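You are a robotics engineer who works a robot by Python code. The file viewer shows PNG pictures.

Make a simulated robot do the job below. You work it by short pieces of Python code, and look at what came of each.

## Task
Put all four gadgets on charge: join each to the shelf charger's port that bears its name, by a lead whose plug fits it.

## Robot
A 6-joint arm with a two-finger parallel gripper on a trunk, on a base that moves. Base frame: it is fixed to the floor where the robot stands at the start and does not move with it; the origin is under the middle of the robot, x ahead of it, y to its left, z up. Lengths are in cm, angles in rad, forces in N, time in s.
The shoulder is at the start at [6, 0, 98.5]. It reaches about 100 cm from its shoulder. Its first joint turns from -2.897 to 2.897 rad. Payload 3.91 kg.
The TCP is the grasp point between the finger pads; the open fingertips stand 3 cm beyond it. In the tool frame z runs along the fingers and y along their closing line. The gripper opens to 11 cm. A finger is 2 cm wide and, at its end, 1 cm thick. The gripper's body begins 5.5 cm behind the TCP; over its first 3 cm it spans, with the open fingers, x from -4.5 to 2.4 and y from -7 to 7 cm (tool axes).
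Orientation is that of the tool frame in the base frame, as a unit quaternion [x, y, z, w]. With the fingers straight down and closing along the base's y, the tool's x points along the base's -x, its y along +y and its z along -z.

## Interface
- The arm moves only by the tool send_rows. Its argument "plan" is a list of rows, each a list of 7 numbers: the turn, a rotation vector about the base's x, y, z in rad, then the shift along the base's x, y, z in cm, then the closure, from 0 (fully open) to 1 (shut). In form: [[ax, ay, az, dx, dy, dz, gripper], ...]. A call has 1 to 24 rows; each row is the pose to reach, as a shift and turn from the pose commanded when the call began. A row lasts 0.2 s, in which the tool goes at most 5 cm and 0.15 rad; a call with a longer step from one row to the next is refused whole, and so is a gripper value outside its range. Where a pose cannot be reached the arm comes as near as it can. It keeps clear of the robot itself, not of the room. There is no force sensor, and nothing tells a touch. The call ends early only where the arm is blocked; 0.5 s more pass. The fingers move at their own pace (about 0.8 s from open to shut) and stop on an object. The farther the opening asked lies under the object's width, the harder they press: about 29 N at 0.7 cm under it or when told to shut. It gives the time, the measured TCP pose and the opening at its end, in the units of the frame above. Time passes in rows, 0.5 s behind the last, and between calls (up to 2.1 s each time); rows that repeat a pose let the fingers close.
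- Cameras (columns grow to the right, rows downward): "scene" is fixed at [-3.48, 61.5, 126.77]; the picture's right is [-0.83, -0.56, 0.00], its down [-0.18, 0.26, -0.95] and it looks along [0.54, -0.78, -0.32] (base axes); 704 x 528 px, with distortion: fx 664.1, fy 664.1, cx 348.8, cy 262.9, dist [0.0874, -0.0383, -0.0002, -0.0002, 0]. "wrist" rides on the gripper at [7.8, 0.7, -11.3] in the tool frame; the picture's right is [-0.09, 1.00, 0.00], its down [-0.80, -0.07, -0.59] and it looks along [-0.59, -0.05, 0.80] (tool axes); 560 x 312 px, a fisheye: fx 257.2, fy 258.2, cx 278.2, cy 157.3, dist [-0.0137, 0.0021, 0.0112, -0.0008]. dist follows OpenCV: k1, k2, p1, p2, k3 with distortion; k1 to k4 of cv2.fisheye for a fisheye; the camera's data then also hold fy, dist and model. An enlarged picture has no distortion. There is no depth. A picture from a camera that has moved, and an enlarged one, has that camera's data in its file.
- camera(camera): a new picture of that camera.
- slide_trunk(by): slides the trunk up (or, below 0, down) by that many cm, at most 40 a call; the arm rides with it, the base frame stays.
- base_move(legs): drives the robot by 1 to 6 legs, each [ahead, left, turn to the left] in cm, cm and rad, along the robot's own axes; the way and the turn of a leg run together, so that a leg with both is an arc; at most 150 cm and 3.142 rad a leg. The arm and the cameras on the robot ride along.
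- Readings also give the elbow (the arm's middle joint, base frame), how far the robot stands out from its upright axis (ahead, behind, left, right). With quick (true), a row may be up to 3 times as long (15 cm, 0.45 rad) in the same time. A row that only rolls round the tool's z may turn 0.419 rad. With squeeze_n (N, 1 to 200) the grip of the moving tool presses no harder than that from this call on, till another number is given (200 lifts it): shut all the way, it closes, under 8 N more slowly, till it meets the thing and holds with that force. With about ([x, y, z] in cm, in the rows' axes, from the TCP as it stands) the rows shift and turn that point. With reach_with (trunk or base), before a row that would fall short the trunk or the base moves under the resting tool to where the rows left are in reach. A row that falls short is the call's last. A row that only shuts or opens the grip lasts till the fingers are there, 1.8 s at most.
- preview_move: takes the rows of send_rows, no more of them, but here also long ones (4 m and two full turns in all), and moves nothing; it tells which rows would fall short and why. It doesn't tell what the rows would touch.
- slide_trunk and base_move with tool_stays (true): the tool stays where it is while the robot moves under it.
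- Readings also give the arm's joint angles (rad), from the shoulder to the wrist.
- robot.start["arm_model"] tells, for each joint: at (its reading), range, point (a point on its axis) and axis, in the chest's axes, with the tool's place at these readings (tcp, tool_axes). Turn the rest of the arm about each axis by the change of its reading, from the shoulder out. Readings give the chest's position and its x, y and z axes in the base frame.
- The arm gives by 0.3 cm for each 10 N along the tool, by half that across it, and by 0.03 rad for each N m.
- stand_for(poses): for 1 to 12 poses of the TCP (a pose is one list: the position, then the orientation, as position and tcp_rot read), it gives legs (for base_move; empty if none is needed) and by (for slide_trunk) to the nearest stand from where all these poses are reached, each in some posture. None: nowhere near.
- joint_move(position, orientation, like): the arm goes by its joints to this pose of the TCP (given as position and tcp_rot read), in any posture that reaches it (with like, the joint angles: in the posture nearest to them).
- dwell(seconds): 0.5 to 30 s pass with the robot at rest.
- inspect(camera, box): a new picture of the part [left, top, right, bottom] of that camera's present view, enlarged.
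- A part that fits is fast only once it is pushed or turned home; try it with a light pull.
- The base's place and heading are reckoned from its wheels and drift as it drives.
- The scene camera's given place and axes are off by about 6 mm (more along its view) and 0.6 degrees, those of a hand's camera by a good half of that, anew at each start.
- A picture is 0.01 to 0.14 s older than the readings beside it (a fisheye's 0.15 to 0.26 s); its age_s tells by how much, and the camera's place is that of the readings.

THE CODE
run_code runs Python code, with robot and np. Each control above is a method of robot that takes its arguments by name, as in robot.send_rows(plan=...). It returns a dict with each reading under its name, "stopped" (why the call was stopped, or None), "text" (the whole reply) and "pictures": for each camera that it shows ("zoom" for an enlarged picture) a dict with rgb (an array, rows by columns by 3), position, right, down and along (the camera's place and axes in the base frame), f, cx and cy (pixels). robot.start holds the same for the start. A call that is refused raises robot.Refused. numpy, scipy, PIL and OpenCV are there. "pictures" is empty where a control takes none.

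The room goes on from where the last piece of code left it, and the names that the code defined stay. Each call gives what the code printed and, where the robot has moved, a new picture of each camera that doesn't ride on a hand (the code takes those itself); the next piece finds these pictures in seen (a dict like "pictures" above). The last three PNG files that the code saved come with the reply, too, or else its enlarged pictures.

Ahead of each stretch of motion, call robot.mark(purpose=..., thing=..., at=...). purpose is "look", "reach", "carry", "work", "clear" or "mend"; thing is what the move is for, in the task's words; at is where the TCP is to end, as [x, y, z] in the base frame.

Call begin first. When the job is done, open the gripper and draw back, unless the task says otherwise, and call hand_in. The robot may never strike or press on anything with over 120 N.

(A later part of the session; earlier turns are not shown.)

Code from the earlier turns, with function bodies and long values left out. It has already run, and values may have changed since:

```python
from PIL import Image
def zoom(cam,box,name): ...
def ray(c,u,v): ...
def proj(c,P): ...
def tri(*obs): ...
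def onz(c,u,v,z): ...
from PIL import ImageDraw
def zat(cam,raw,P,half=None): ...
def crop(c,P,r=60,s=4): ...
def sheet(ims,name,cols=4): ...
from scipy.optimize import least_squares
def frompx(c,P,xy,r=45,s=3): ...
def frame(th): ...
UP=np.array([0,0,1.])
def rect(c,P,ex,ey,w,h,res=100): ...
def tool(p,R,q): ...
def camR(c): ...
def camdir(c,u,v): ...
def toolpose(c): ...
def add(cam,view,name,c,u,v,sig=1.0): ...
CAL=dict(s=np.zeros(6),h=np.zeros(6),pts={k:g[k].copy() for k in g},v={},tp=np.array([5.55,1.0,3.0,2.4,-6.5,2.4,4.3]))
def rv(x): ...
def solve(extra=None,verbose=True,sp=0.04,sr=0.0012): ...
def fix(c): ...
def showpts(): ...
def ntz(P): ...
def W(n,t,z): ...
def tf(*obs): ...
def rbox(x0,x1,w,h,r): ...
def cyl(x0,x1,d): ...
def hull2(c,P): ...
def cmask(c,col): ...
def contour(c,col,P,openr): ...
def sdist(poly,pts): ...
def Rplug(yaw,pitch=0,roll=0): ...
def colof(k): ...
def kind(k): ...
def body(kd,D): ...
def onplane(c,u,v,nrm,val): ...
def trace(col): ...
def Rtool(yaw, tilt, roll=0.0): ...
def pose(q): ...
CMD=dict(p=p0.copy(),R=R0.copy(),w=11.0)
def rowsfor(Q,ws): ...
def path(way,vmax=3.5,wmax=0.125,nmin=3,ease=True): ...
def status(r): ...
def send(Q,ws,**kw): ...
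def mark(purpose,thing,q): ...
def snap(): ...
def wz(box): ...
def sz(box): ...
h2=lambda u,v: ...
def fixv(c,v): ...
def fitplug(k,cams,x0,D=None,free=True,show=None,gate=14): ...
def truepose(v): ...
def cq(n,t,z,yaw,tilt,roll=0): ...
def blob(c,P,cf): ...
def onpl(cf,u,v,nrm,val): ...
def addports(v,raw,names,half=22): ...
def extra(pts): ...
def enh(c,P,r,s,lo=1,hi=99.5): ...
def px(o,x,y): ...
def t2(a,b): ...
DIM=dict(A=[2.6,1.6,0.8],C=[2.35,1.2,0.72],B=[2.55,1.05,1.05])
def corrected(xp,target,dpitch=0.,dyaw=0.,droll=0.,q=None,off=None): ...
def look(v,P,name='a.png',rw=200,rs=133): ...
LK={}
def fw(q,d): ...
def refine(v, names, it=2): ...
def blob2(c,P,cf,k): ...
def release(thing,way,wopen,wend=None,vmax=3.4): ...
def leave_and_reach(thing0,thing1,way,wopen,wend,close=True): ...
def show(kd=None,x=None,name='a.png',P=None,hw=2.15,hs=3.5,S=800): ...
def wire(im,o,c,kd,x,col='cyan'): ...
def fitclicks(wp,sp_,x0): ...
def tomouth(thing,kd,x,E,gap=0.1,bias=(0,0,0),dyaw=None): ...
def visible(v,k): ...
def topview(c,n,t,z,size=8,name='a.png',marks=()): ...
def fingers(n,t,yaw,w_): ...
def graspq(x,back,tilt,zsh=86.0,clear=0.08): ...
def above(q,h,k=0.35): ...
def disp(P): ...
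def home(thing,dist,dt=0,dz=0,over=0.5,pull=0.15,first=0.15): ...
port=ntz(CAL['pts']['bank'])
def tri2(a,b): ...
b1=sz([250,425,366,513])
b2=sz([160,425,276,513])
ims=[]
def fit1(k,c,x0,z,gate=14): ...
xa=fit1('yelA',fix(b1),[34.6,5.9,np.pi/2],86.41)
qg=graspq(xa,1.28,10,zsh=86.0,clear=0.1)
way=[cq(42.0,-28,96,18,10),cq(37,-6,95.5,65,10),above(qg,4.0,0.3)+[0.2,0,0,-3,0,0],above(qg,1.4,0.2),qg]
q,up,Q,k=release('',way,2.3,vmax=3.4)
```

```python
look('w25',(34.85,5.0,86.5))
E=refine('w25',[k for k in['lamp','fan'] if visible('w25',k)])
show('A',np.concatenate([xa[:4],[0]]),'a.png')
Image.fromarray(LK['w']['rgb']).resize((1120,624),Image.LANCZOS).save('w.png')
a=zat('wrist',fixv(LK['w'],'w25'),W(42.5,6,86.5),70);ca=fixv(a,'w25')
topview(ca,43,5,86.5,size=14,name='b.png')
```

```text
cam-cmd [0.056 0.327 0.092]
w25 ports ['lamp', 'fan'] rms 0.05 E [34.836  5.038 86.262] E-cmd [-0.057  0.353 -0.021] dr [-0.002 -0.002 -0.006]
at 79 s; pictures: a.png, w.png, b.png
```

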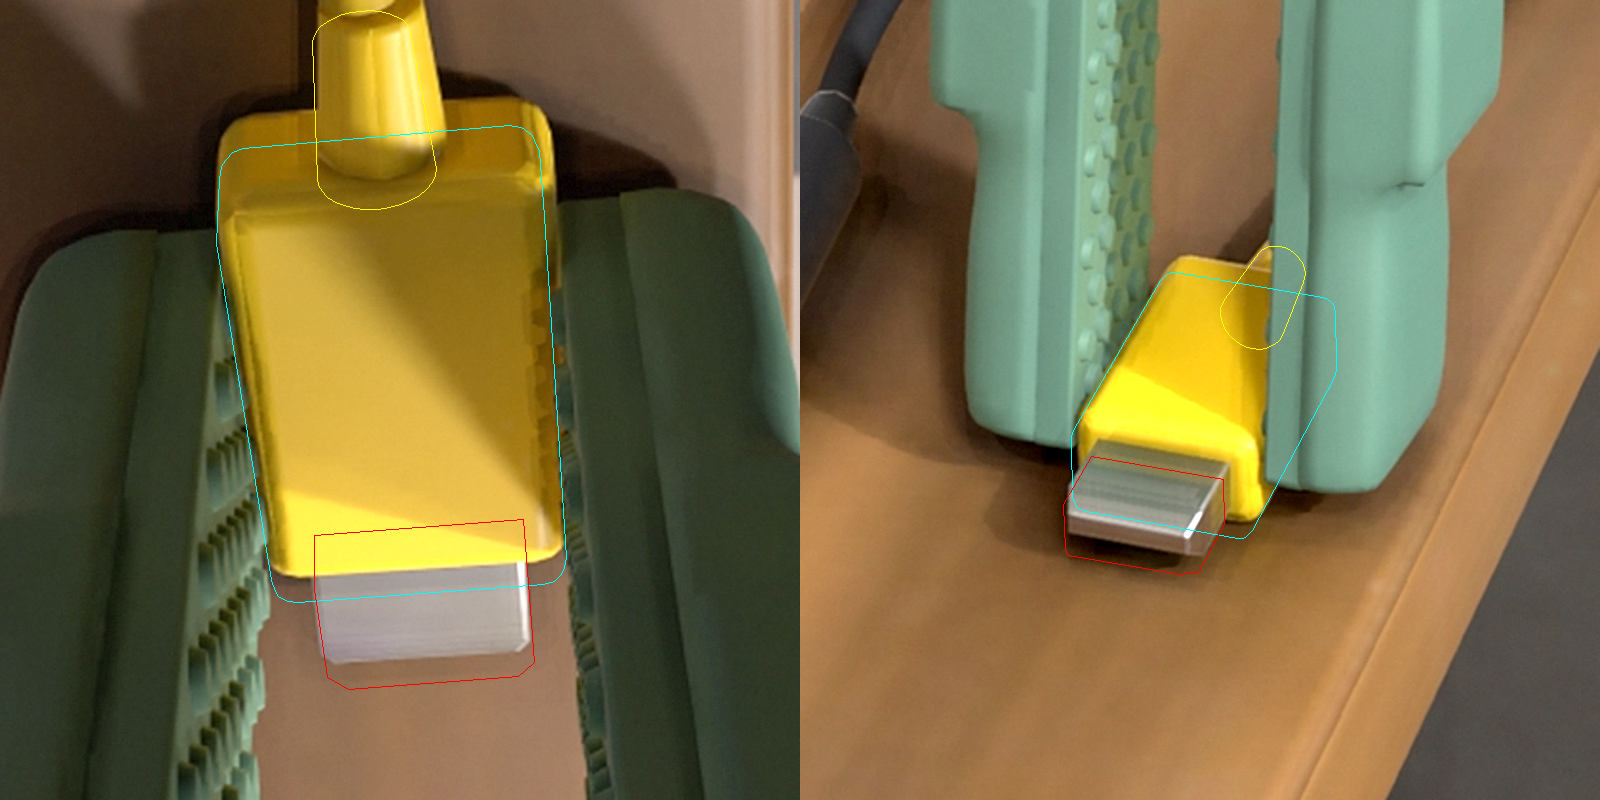

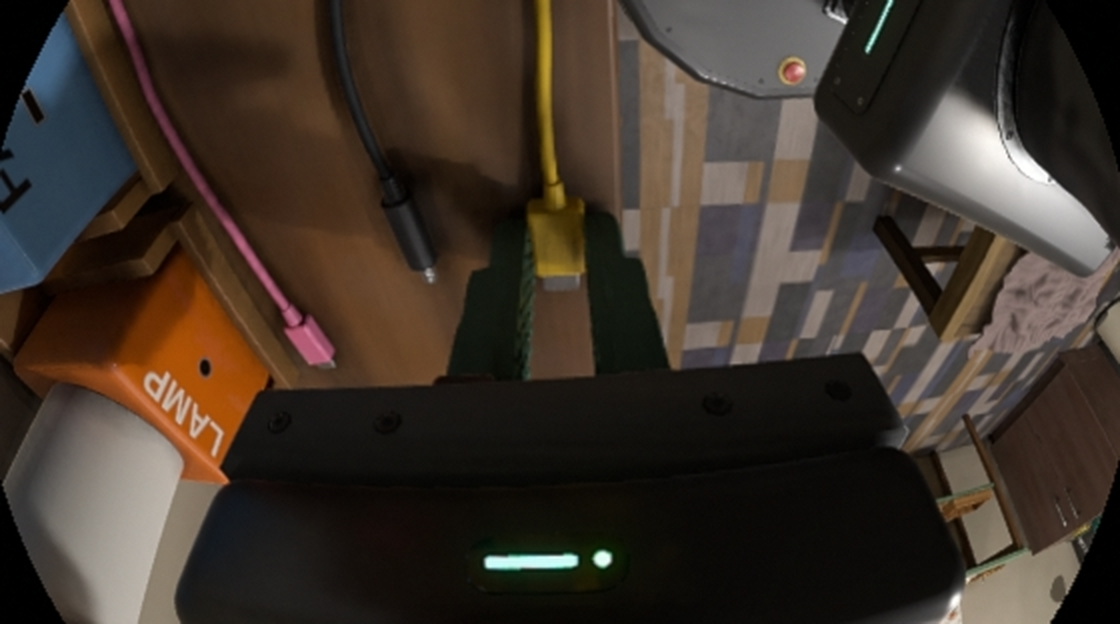

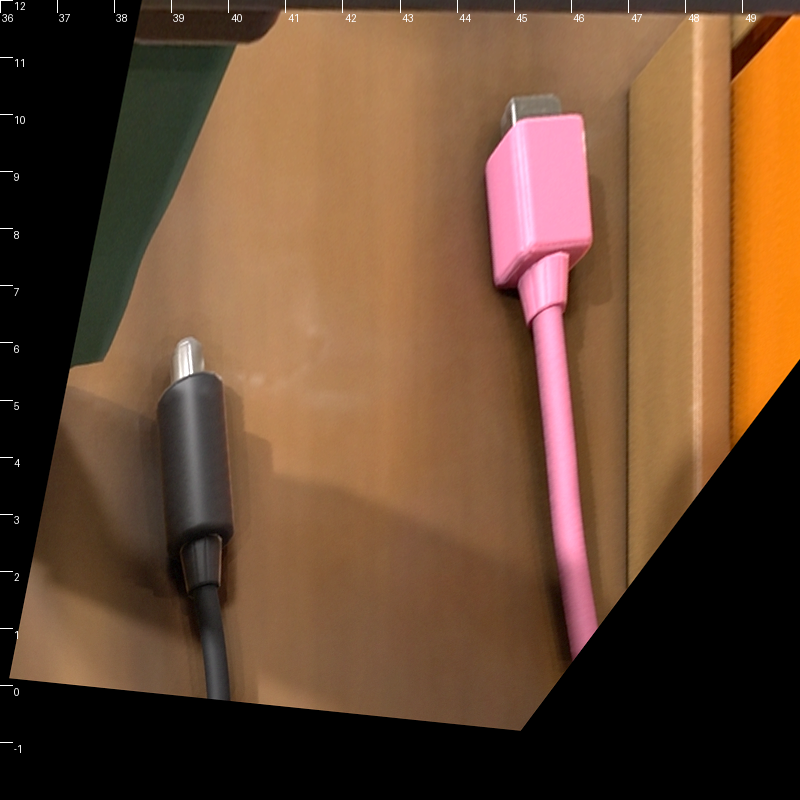

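```python
xs=fitclicks([((0.70,0.6,0.225),(322,647)),((0.70,-0.6,0.225),(530,636))][::-1][:0]+[((0.70,-0.6,0.225),(320,649)),((0.70,0.6,0.225),(530,636))],
             [((0.70,-0.6,0.225),(1068,506)),((0.70,0.6,0.225),(1199,525))],np.array([34.85,6.0,86.46,np.pi/2,0.0]))
show('A',np.array([34.85,6.02,86.46,np.radians(89.5),0]),'a.png')
im=Image.open('a.png');d=ImageDraw.Draw(im);pp,RR=truepose('w25')
for s in(-1,1):
    for xx in(-1,1):
        for (u,v) in disp(ntz(pp+RR@np.array([xx*0.967,s*0.885,3.0]))):d.ellipse([u-3,v-3,u+3,v+3],fill='red')
im.save('a.png')
```

```text
fit [34.872  6.239 86.013] [ 89.756 -28.2  ] res [ 0.7  0.8 -0.8 -0.8 -0.5 -1.2  0.7  1.1 -0.4]
at 79 s; pictures: a.png
```

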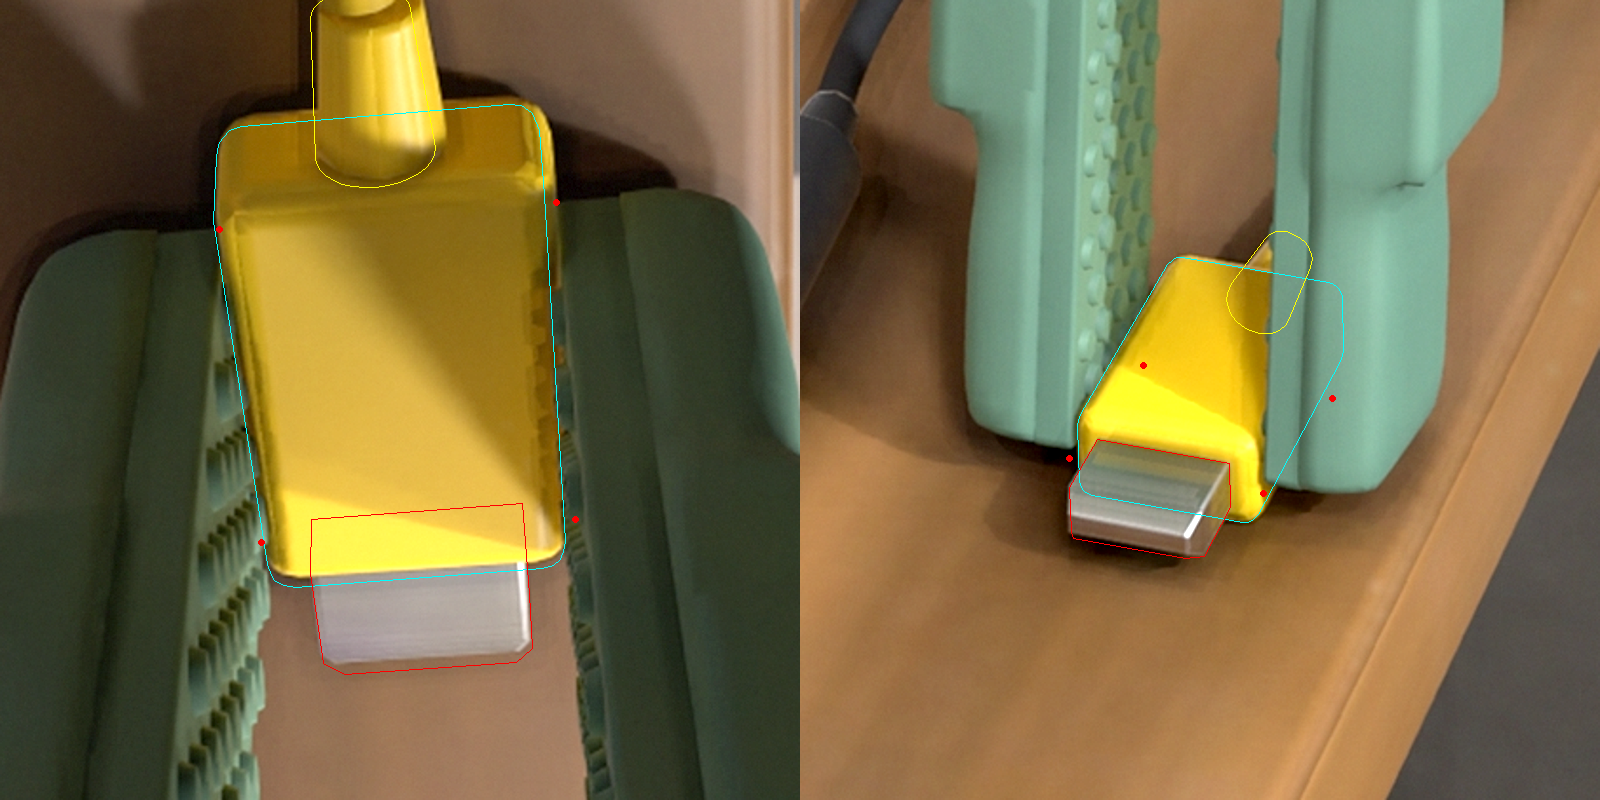

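```python
port=ntz(CAL['pts']['cbank'])
qp=cq(port[0]-1.9-0.7,port[1],port[2]-0.1,0,10)
mark('carry','yellow lead to the charger port BANK',qp)
Q=path([cq(35.3,4.2,91,84,10),cq(38.0,-4,97.5,52,10),cq(42.5,-15.5,95.5,10,10),cq(44.8,-18.9,91.0,0,10),qp],vmax=3.0)
print(len(Q),robot.preview_move(plan=rowsfor(Q[:24],[0]*24))['text'])
r=send(Q,0)
```

```text
18 every row is in reach
t 83.0 E [ 45.413 -19.184  89.424] dp [-0.142  0.111 -0.03 ] dr [ 0.006  0.003 -0.004] w 1.6 stop None J [-0.026, 0.454, 0.0, 1.785, 0.079, 0.74, -0.339] trunk [-40.0, 14.0]
at 83 s; pictures: scene
```

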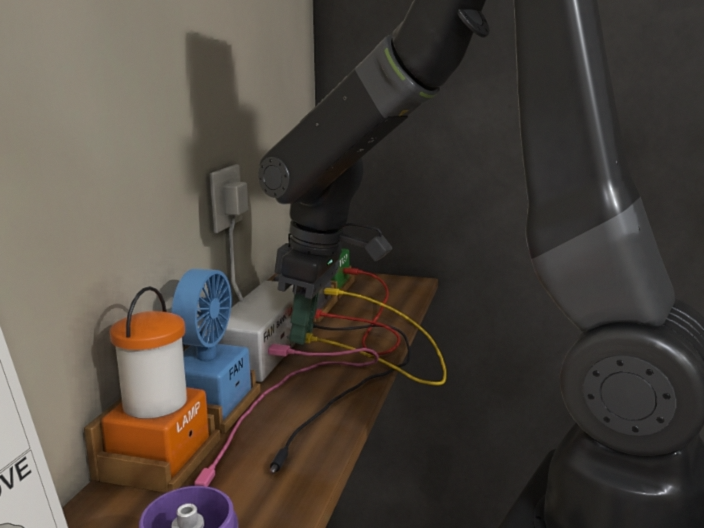

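```python
look('w26',port-[2.2,0,0])
E=refine('w26',[k for k in['lamp','fan','cbank'] if visible('w26',k)])
x=np.array([E[0]+1.0,E[1],E[2]+0.1,0,0]);print(x,port)
show('A',x,'a.png');print(disp(port))
Image.fromarray(LK['w']['rgb']).resize((1120,624),Image.LANCZOS).save('w.png')
```

```text
cam-cmd [-0.134  0.166  0.1  ]
w26 ports ['lamp', 'fan', 'cbank'] rms 0.37 E [ 45.559 -19.187  89.41 ] E-cmd [-0.006  0.124 -0.046] dr [ 0.006  0.003 -0.003]
[ 46.559 -19.187  89.51    0.      0.   ] [ 48.114 -19.09   89.546]
[(430, 689), (964, 375)]
at 83 s; pictures: a.png, w.png
```

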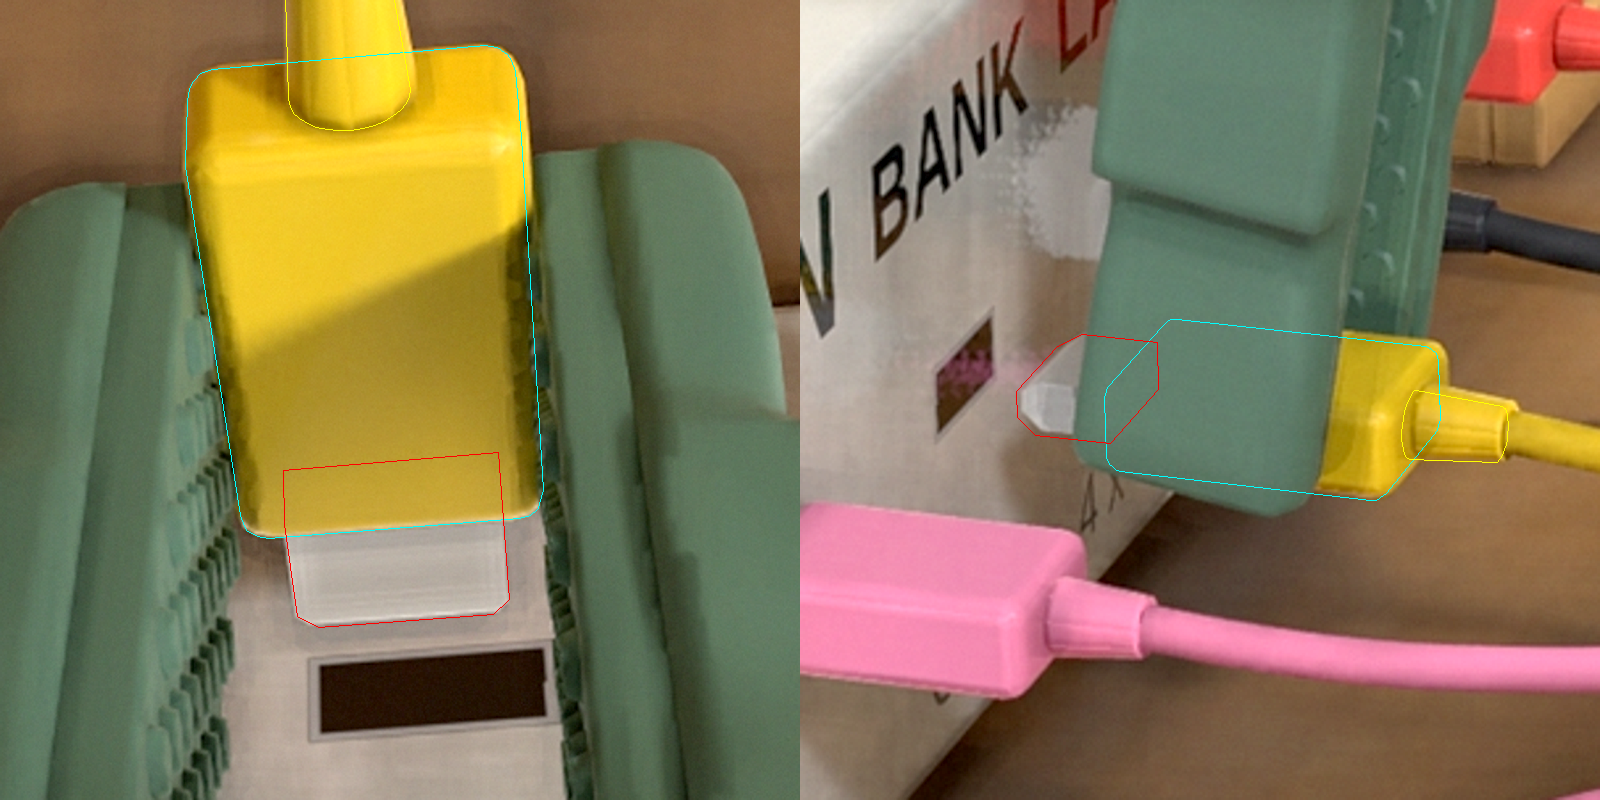

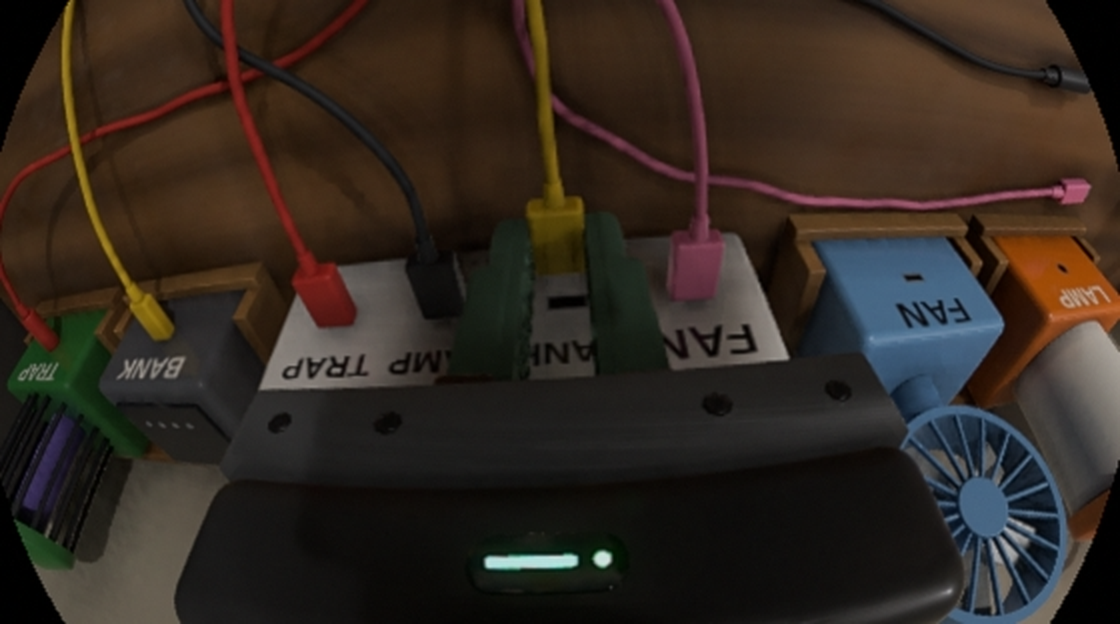

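```python
r=home('yellow lead into the charger port BANK',1.6,0.10,0.0,over=0.5,first=0.2,pull=0.17)
```

```text
t 84.8 E [ 47.057 -19.035  89.48 ] dp [-0.573  0.162  0.03 ] dr [ 0.005  0.012 -0.002] w 1.6 stop None J [-0.044, 0.487, 0.0, 1.738, 0.066, 0.763, -0.314] trunk [-40.0, 14.0]
t 85.3 E [ 47.05  -19.026  89.457] dp [ 0.049  0.177 -0.   ] dr [ 0.002 -0.002 -0.   ] w 1.6 stop None J [-0.042, 0.476, 0.0, 1.752, 0.072, 0.74, -0.321] trunk [-40.0, 14.0]
at 85 s; pictures: scene
```

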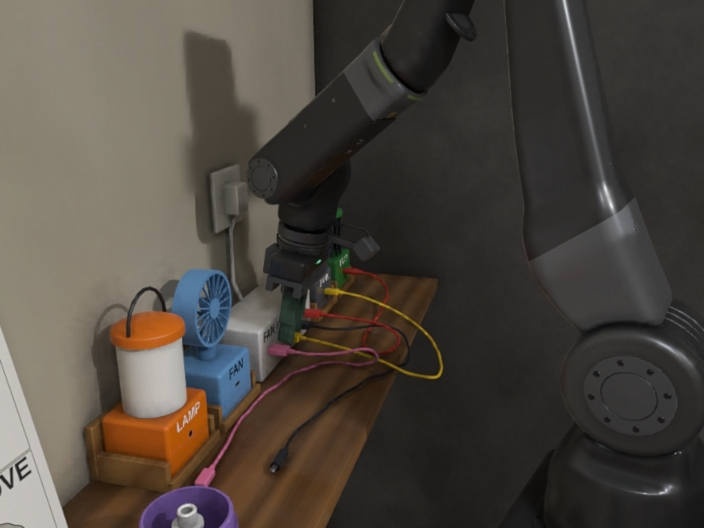

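```python
look('w27',port-[1.4,0,0])
E=refine('w27',[k for k in['lamp','fan'] if visible('w27',k)])
show('A',np.concatenate([port,[0,0]]),'a.png');print(disp(port))
show(name='b.png',P=port-[0.2,0,0],hw=1.2,hs=1.6)
Image.fromarray(sz([170,270,470,495])['rgb']).resize((1408,1050),Image.BICUBIC).save('c.png')
```

```text
cam-cmd [0.158 0.125 0.028]
w27 ports ['lamp', 'fan'] rms 0.4 E [ 47.141 -19.079  89.472] E-cmd [0.146 0.131 0.016] dr [-0.001 -0.004 -0.   ]
[(420, 596), (1051, 383)]
at 85 s; pictures: a.png, b.png, c.png
```

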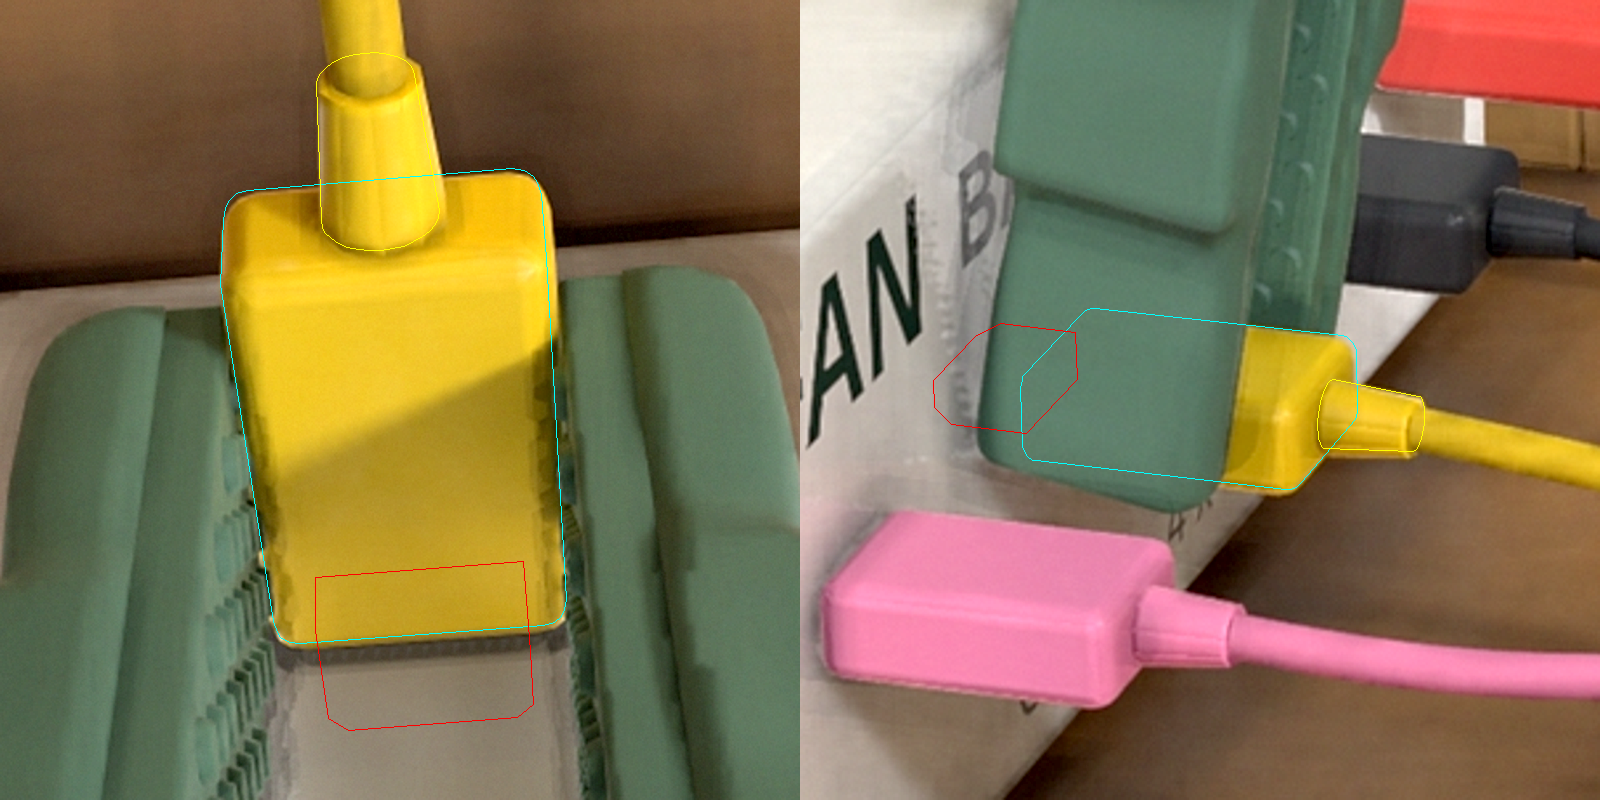

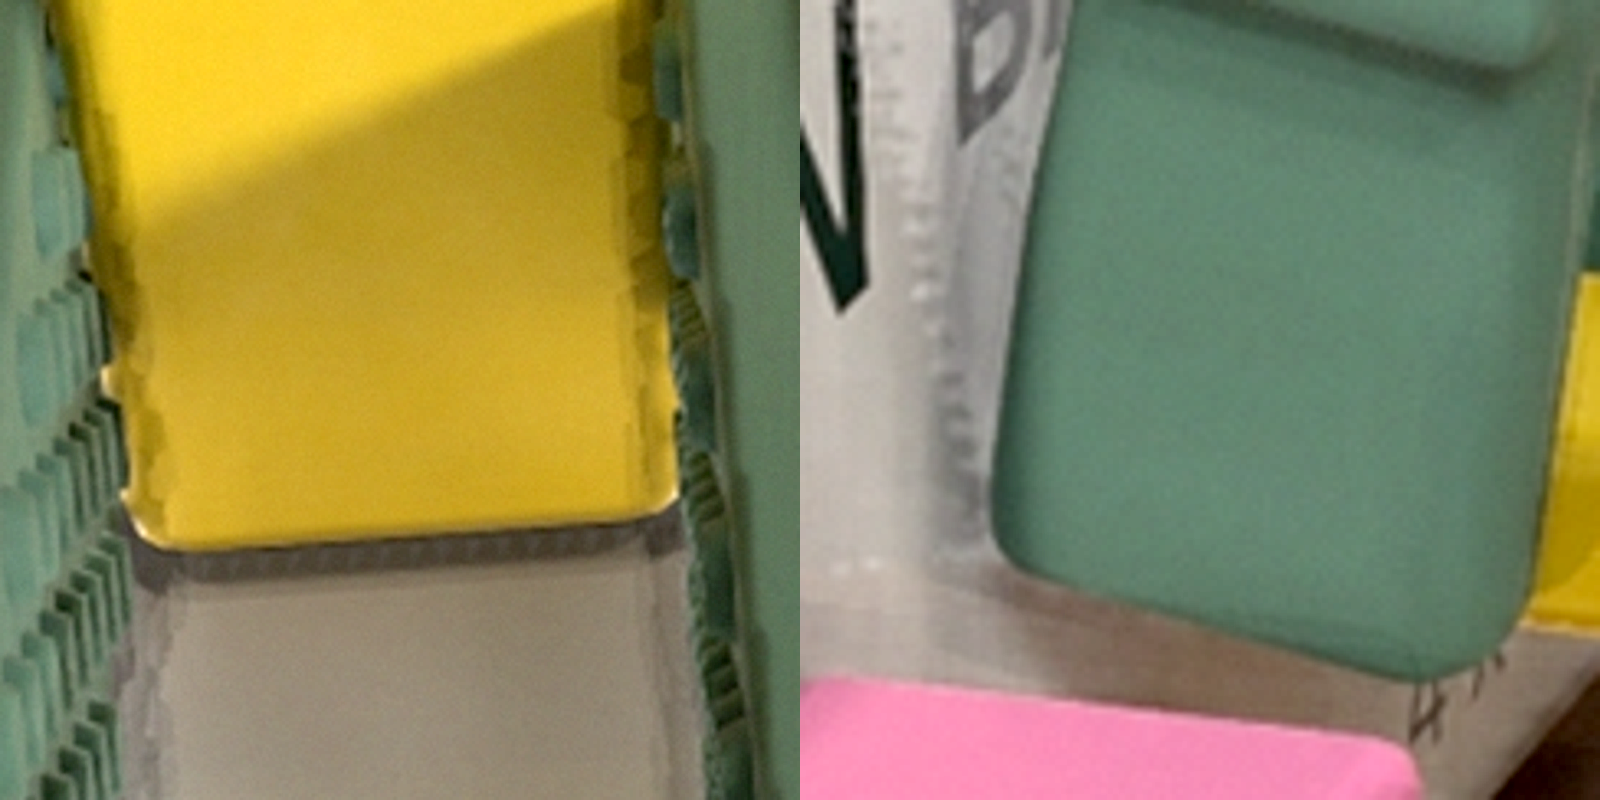

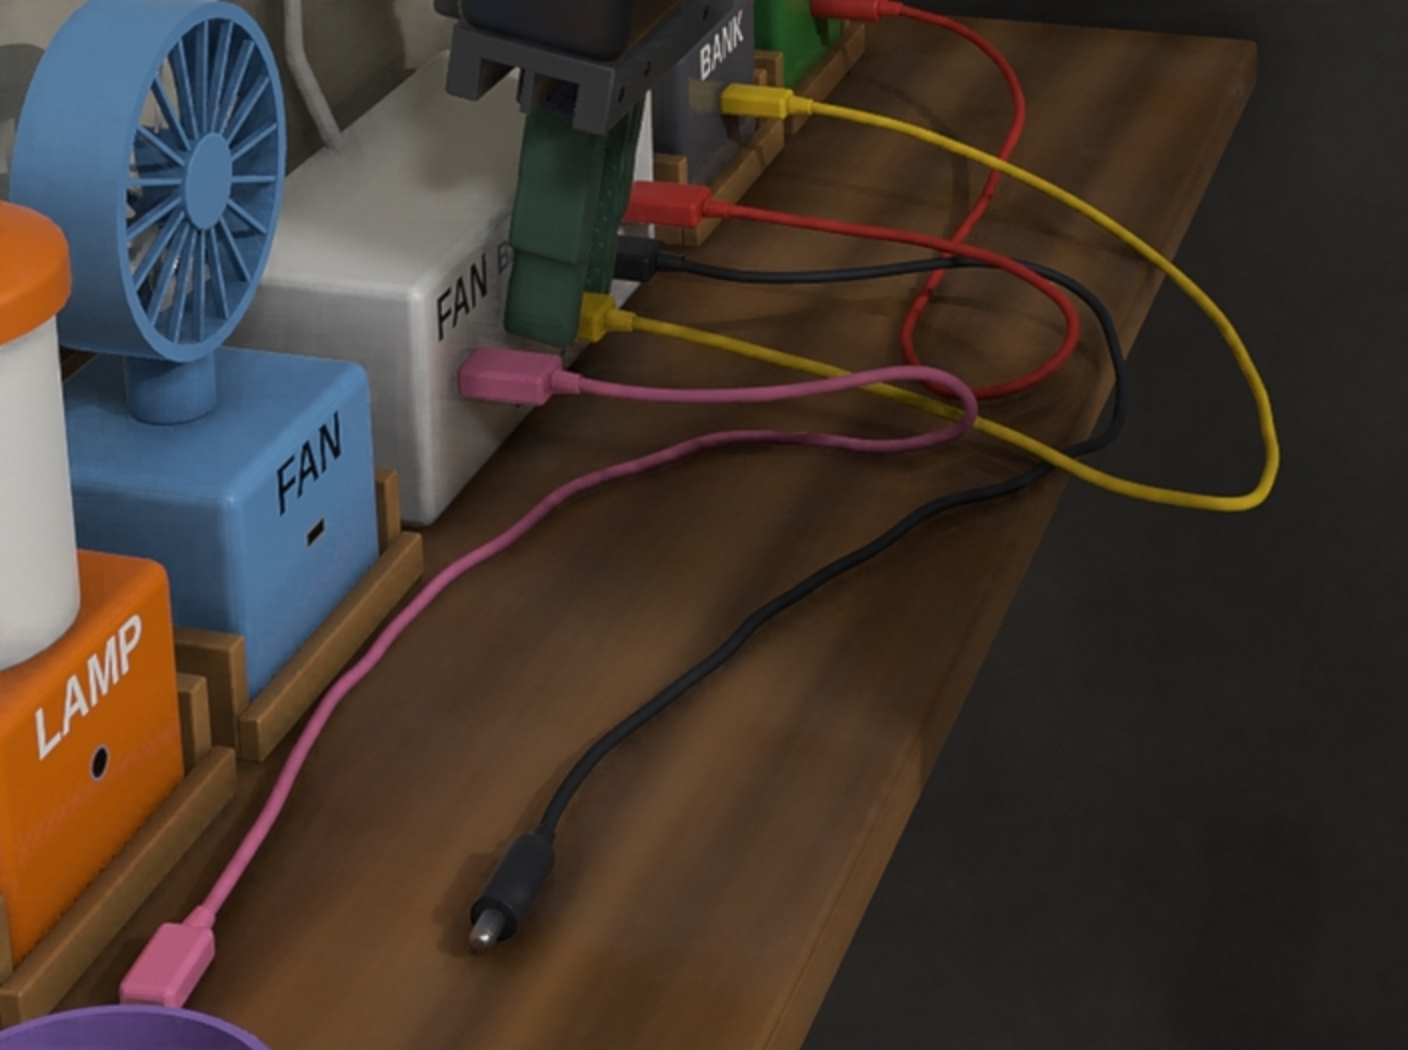

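```python
from skimage.morphology import skeletonize
```

```text
Traceback (most recent call last):
  File "code73", line 2, in <module>
    from skimage.morphology import skeletonize
ModuleNotFoundError: No module named 'skimage'
at 85 s; pictures: none, as the robot has not moved
```

```python
a=wz([280,30,550,130]);ca=fixv(a,'w27');b=sz([185,335,400,496]);cb=fix(b)
cw0=fixv(LK['w'],'w27')
i1=topview(cw0,42,-6,86.22,size=30,name=None,marks=fingers(44.5,-11.6,72,1.8));i2=topview(cb,42,-6,86.22,size=30,name=None,marks=fingers(44.5,-11.6,72,1.8)+fingers(42,2,90,1.0))
sheet([i1,i2],'a.png')
```

```text
at 85 s; pictures: a.png
```

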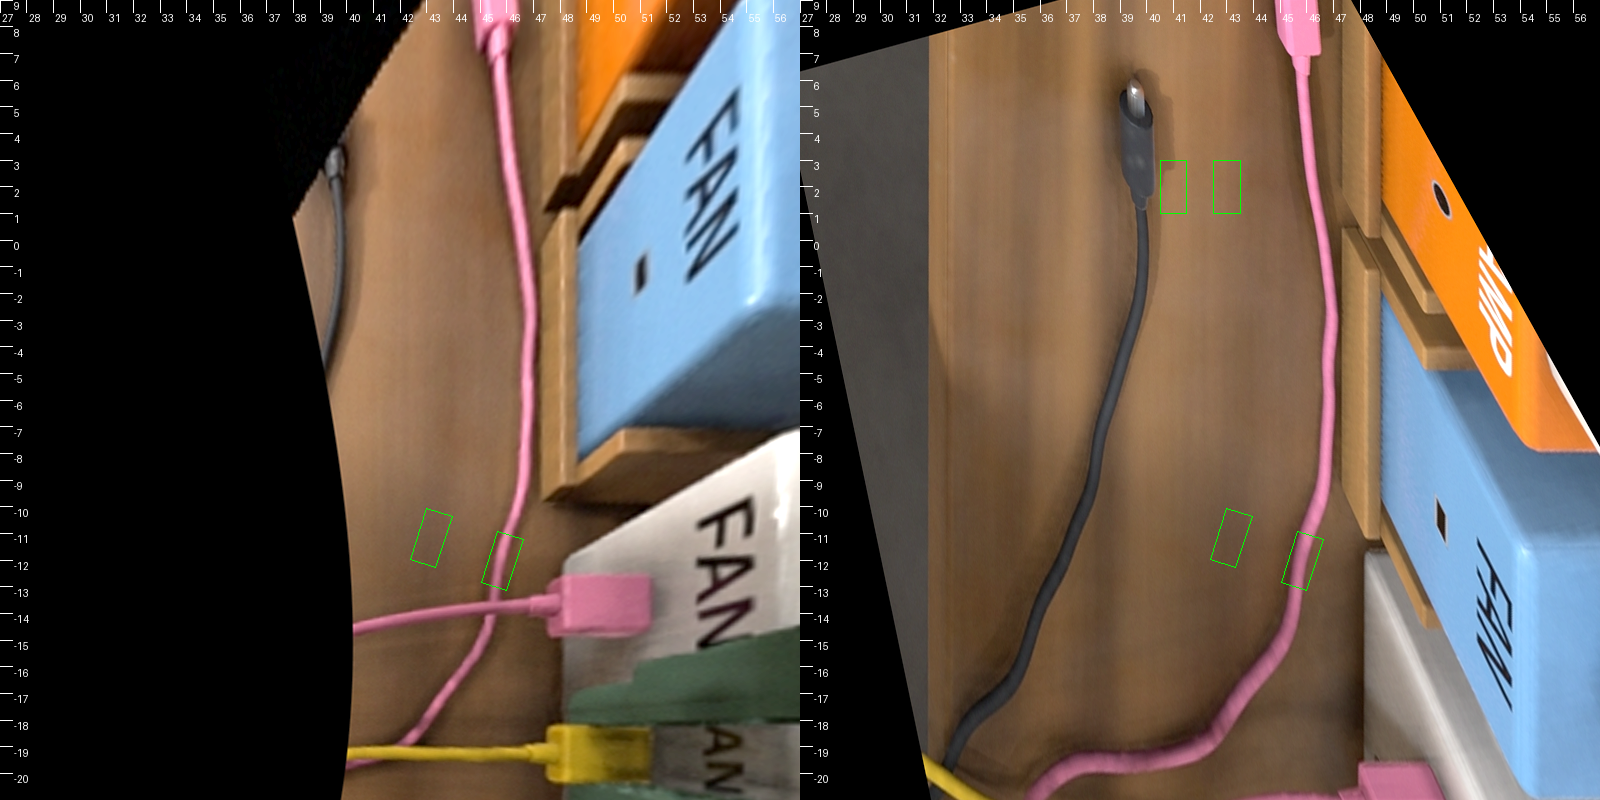

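```python
OFF=np.array([-0.04,0.22,-0.01])
qs=cq(45.5,-11.8,86.12,80,0)
way=[cq(44.6,-14.8,93.3,42,5),cq(45.45,-11.85,90.3,78,0),qs]
q,up,Q,k=release('',way,2.8);print(len(Q),robot.preview_move(plan=rowsfor(Q[:24],[2.8]*24))['text']);print(Q.round(1))
mark('clear','yellow lead',q);send([q],2.8)
mark('reach','pink lead',qs)
Q=path([up]+way,vmax=2.0)
ws=list(np.interp(np.arange(len(Q)),[4,8],[2.8,1.4]));print(Q[:9].round(1))
r=send(Q,ws)
```

```text
16 every row is in reach
[[ 46.8 -19.2  90.1   0.   10.    0. ]
 [ 46.4 -19.2  92.    0.   10.    0. ]
 [ 45.6 -18.7  93.    5.2   9.4   0. ]
 [ 45.2 -18.   93.1  12.2   8.6   0. ]
 [ 45.  -17.2  93.2  19.1   7.8   0. ]
 [ 44.8 -16.5  93.3  26.1   7.    0. ]
 [ 44.7 -15.9  93.3  33.    6.1   0. ]
 [ 44.6 -15.2  93.3  40.    5.3   0. ]
 [ 44.7 -14.6  93.3  46.9   4.3   0. ]
 [ 44.8 -14.   93.   53.8   3.3   0. ]
 [ 45.  -13.4  92.7  60.7   2.3   0. ]
 [ 45.2 -12.8  92.1  67.7   1.3   0. ]
 [ 45.4 -12.3  91.2  74.6   0.3   0. ]
 [ 45.5 -12.   88.8  79.3   0.    0. ]
 [ 45.5 -12.   86.8  80.    0.    0. ]
 [ 45.5 -12.   86.1  80.    0.    0. ]]
t 86.1 E [ 46.964 -19.019  89.383] dp [-0.017  0.199 -0.07 ] dr [-0.003  0.005 -0.001] w 2.78 stop None J [-0.045, 0.476, 0.0, 1.756, 0.065, 0.744, -0.312] trunk [-40.0, 14.0]
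[[ 46.9 -19.2  89.8   0.   10.    0. ]
 [ 46.7 -19.2  90.9   0.   10.    0. ]
 [ 46.1 -19.2  92.6   0.1  10.    0. ]
 [ 45.5 -18.5  93.    6.8   9.2   0. ]
 [ 45.2 -17.8  93.1  13.6   8.4   0. ]
 [ 45.  -17.1  93.2  20.4   7.6   0. ]
 [ 44.8 -16.4  93.3  27.2   6.8   0. ]
 [ 44.7 -15.8  93.3  34.    6.    0. ]
 [ 44.6 -15.1  93.3  40.8   5.2   0. ]]
t 90.1 E [ 45.431 -11.768  85.99 ] dp [-0.101  0.25  -0.14 ] dr [ 0.001  0.003 -0.   ] w 1.39 stop None J [-0.23, 0.539, 0.0, 1.789, 0.002, 0.815, -1.48] trunk [-40.0, 14.0]
at 90 s; pictures: scene
```

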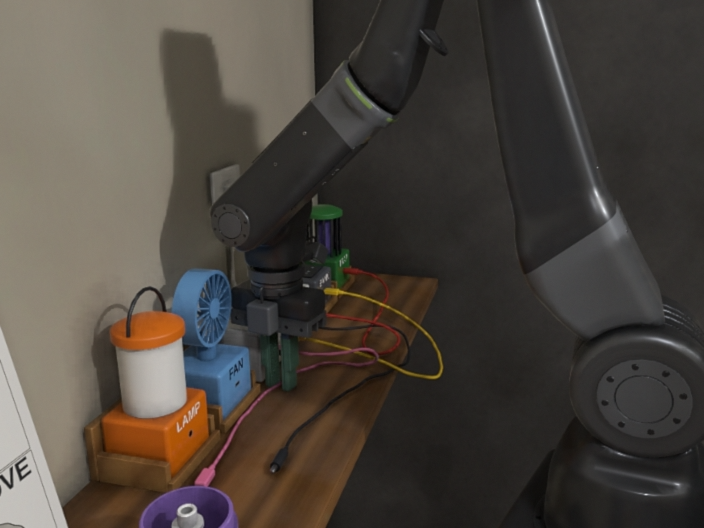

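```python
look('w28',(45.6,-11.8,86.3))
Image.fromarray(LK['w']['rgb']).resize((1120,624),Image.LANCZOS).save('w.png')
```

```text
cam-cmd [-0.061  0.33  -0.061]
at 90 s; pictures: a.png, w.png
```

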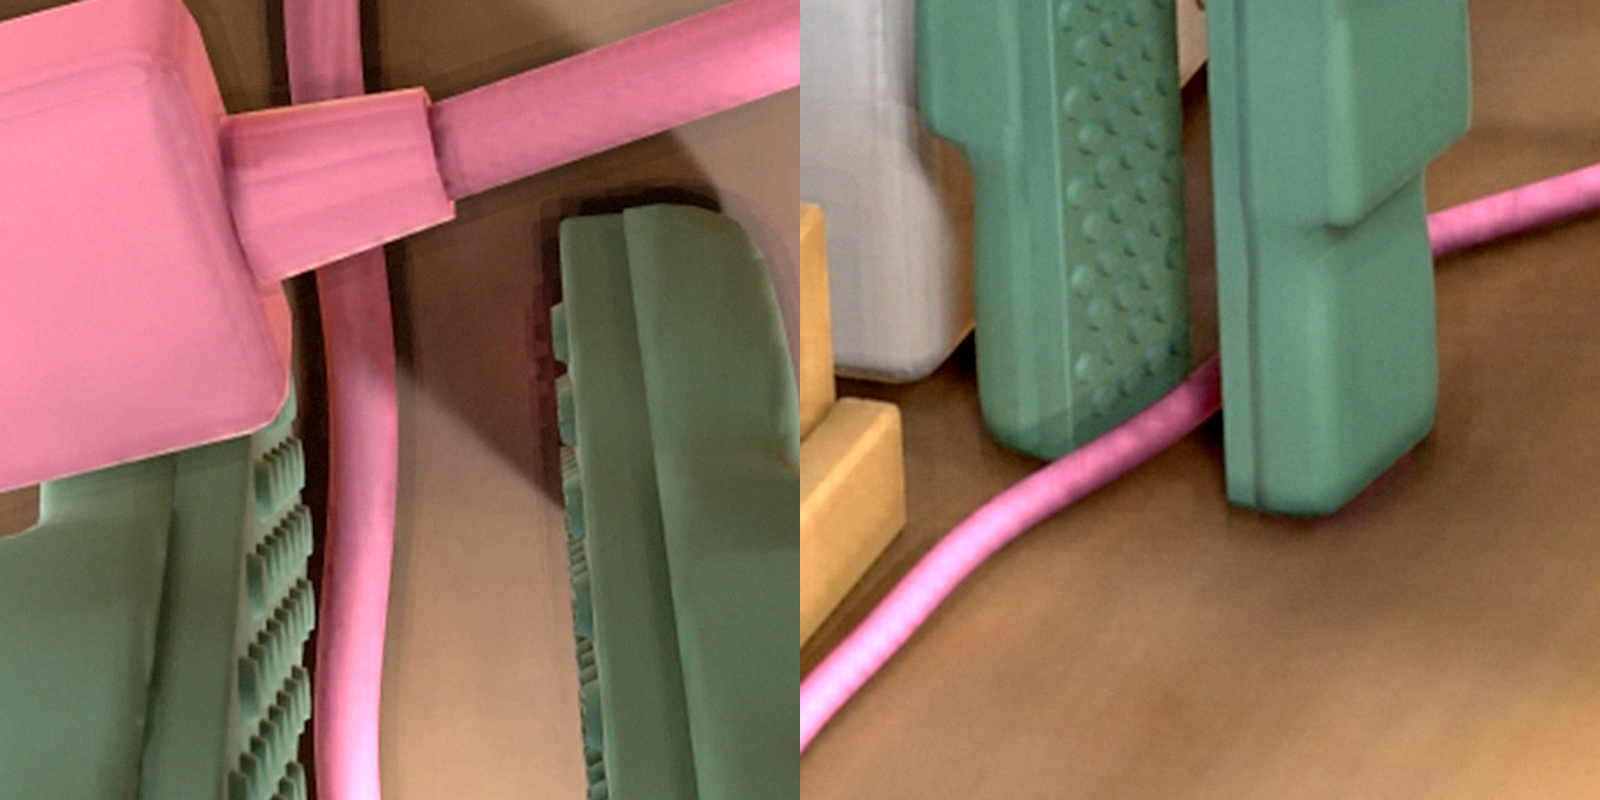

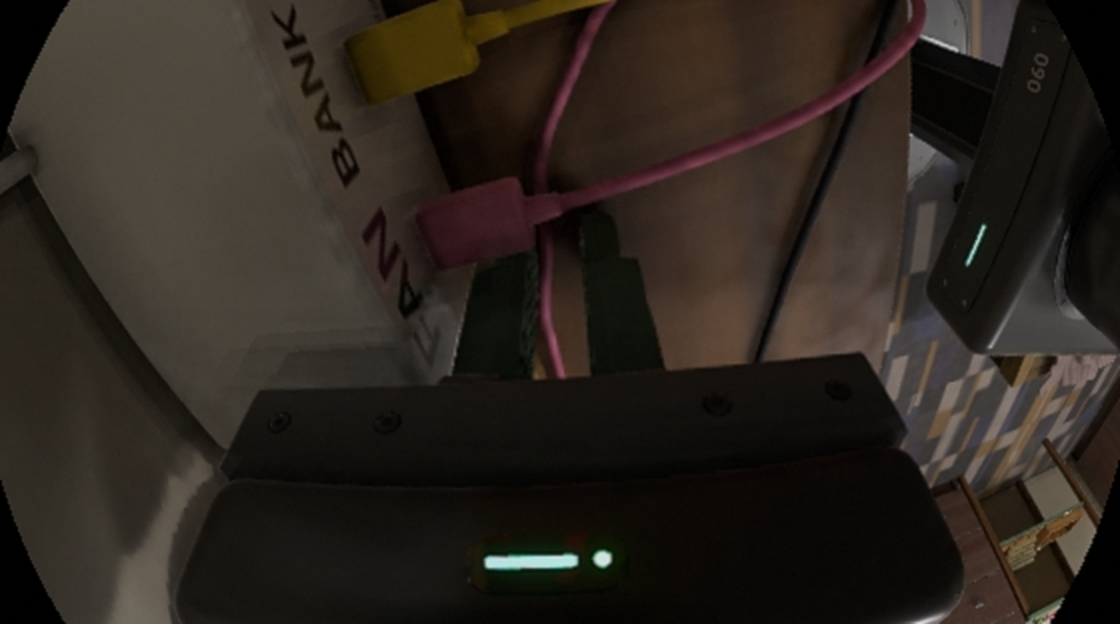

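```python
qe=cq(42.05,2.0,86.13,92,0)
mark('work','pink lead, drawing its plug out from the lamp',qe)
Q=path([cq(43.4,-11.2,86.13,84,0),cq(42.3,-6,86.13,89,0),qe],vmax=1.7)
ws=list(np.interp(np.arange(len(Q)),[2,5],[1.4,0.95]));print(len(Q))
r=send(Q,ws)
```

```text
12
t 93.5 E [42.024  2.038 86.1  ] dp [-0.054  0.252 -0.04 ] dr [ 0.002  0.004 -0.009] w 1.0 stop None J [-0.597, 0.464, 0.0, 1.918, 0.003, 0.763, -1.318] trunk [-40.0, 14.0]
at 94 s; pictures: scene
```

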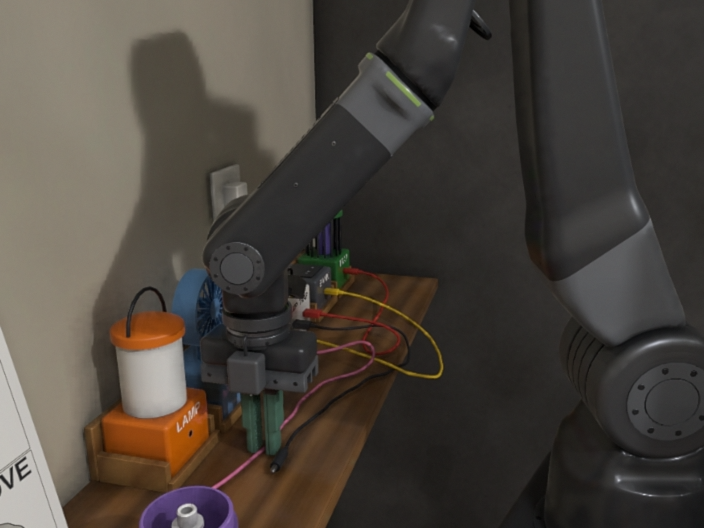

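```python
look('w29',(42.2,2.5,86.3))
Image.fromarray(LK['w']['rgb']).resize((1120,624),Image.LANCZOS).save('w.png')
b=sz([170,400,330,520]);cb=fix(b)
topview(cb,42,4,86.5,size=16,name='b.png')
```

```text
cam-cmd [0.012 0.069 0.101]
at 94 s; pictures: a.png, w.png, b.png
```

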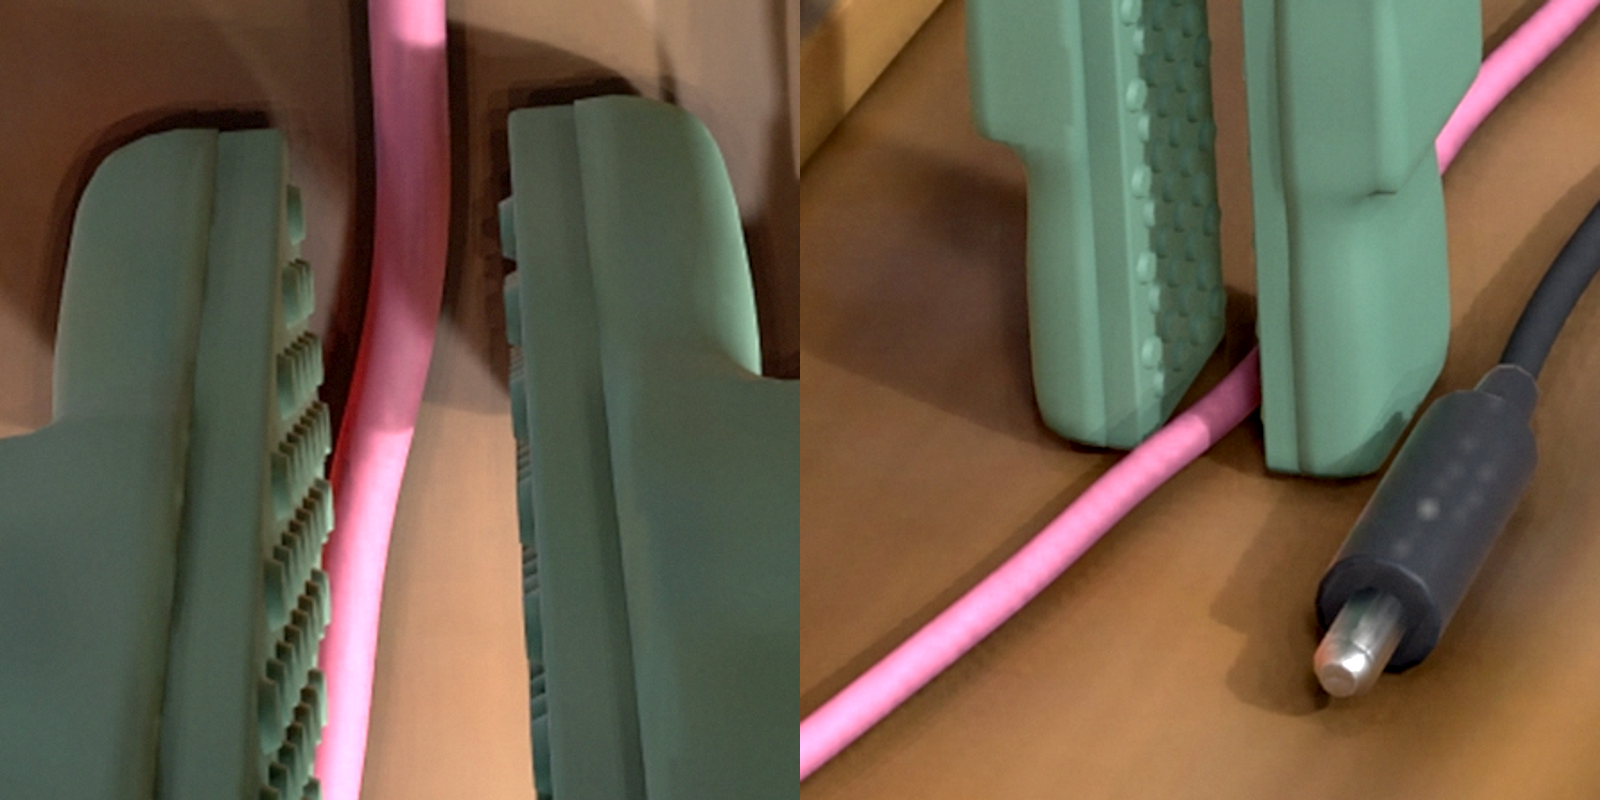

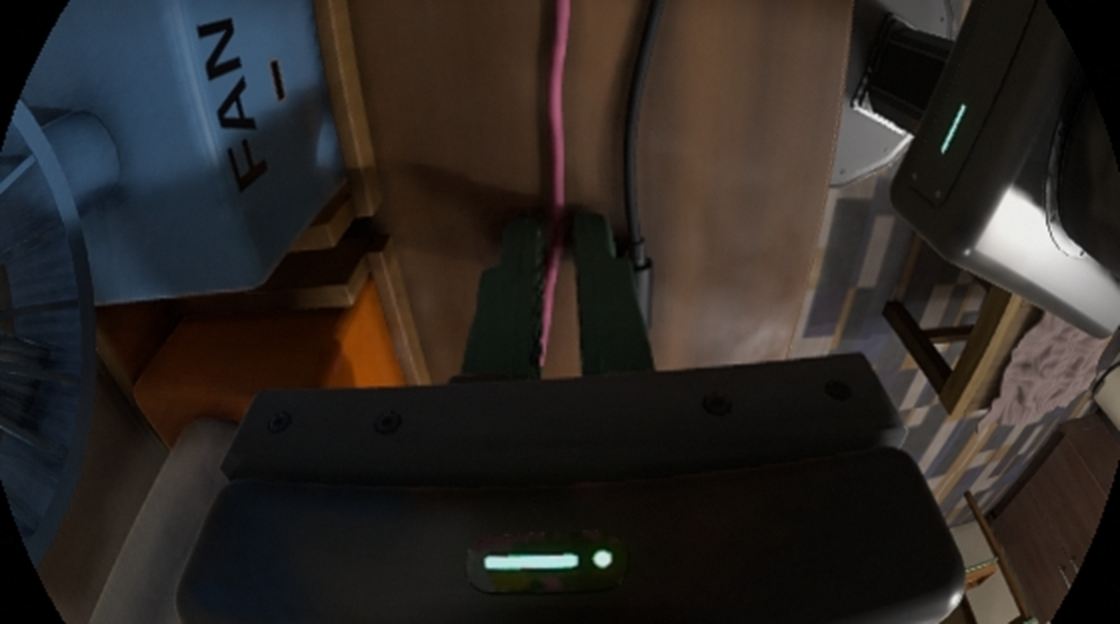

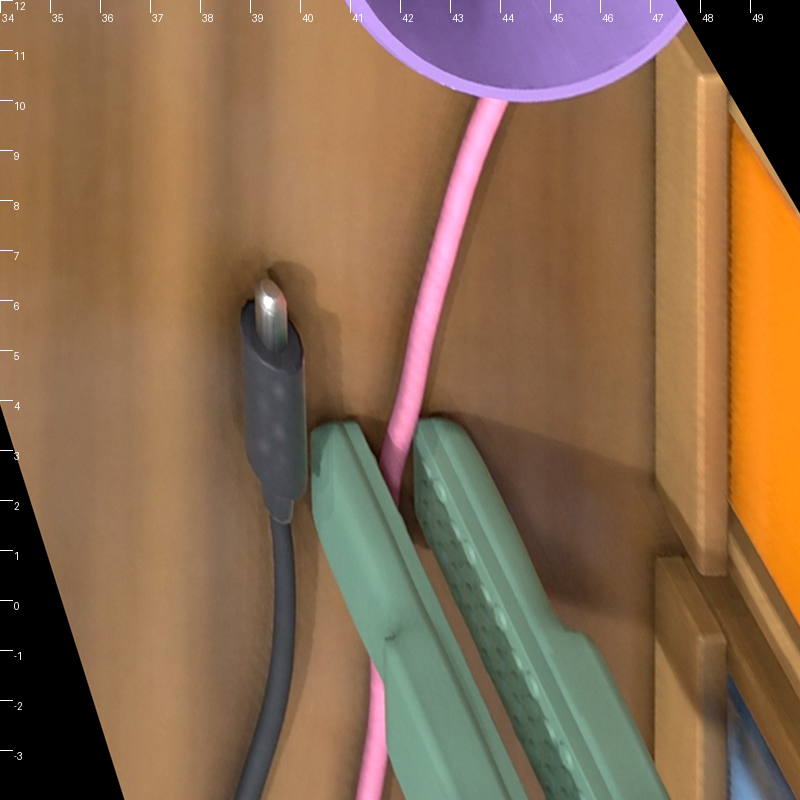

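```python
qe=cq(41.5,-10,86.3,92,0)
mark('work','pink lead, drawing its plug onto open shelf',qe)
q=CMD['q'].copy()
Q=path([cq(41.8,-3,86.4,92,0),qe],vmax=1.7)
r=send([q]+list(Q),0.15)
```

```text
t 96.6 E [ 41.508 -10.235  86.2  ] dp [-0.02  -0.021 -0.11 ] dr [0.002 0.004 0.001] w 0.24 stop None J [-0.267, 0.466, 0.0, 1.908, 0.002, 0.773, -1.656] trunk [-40.0, 14.0]
at 97 s; pictures: scene
```

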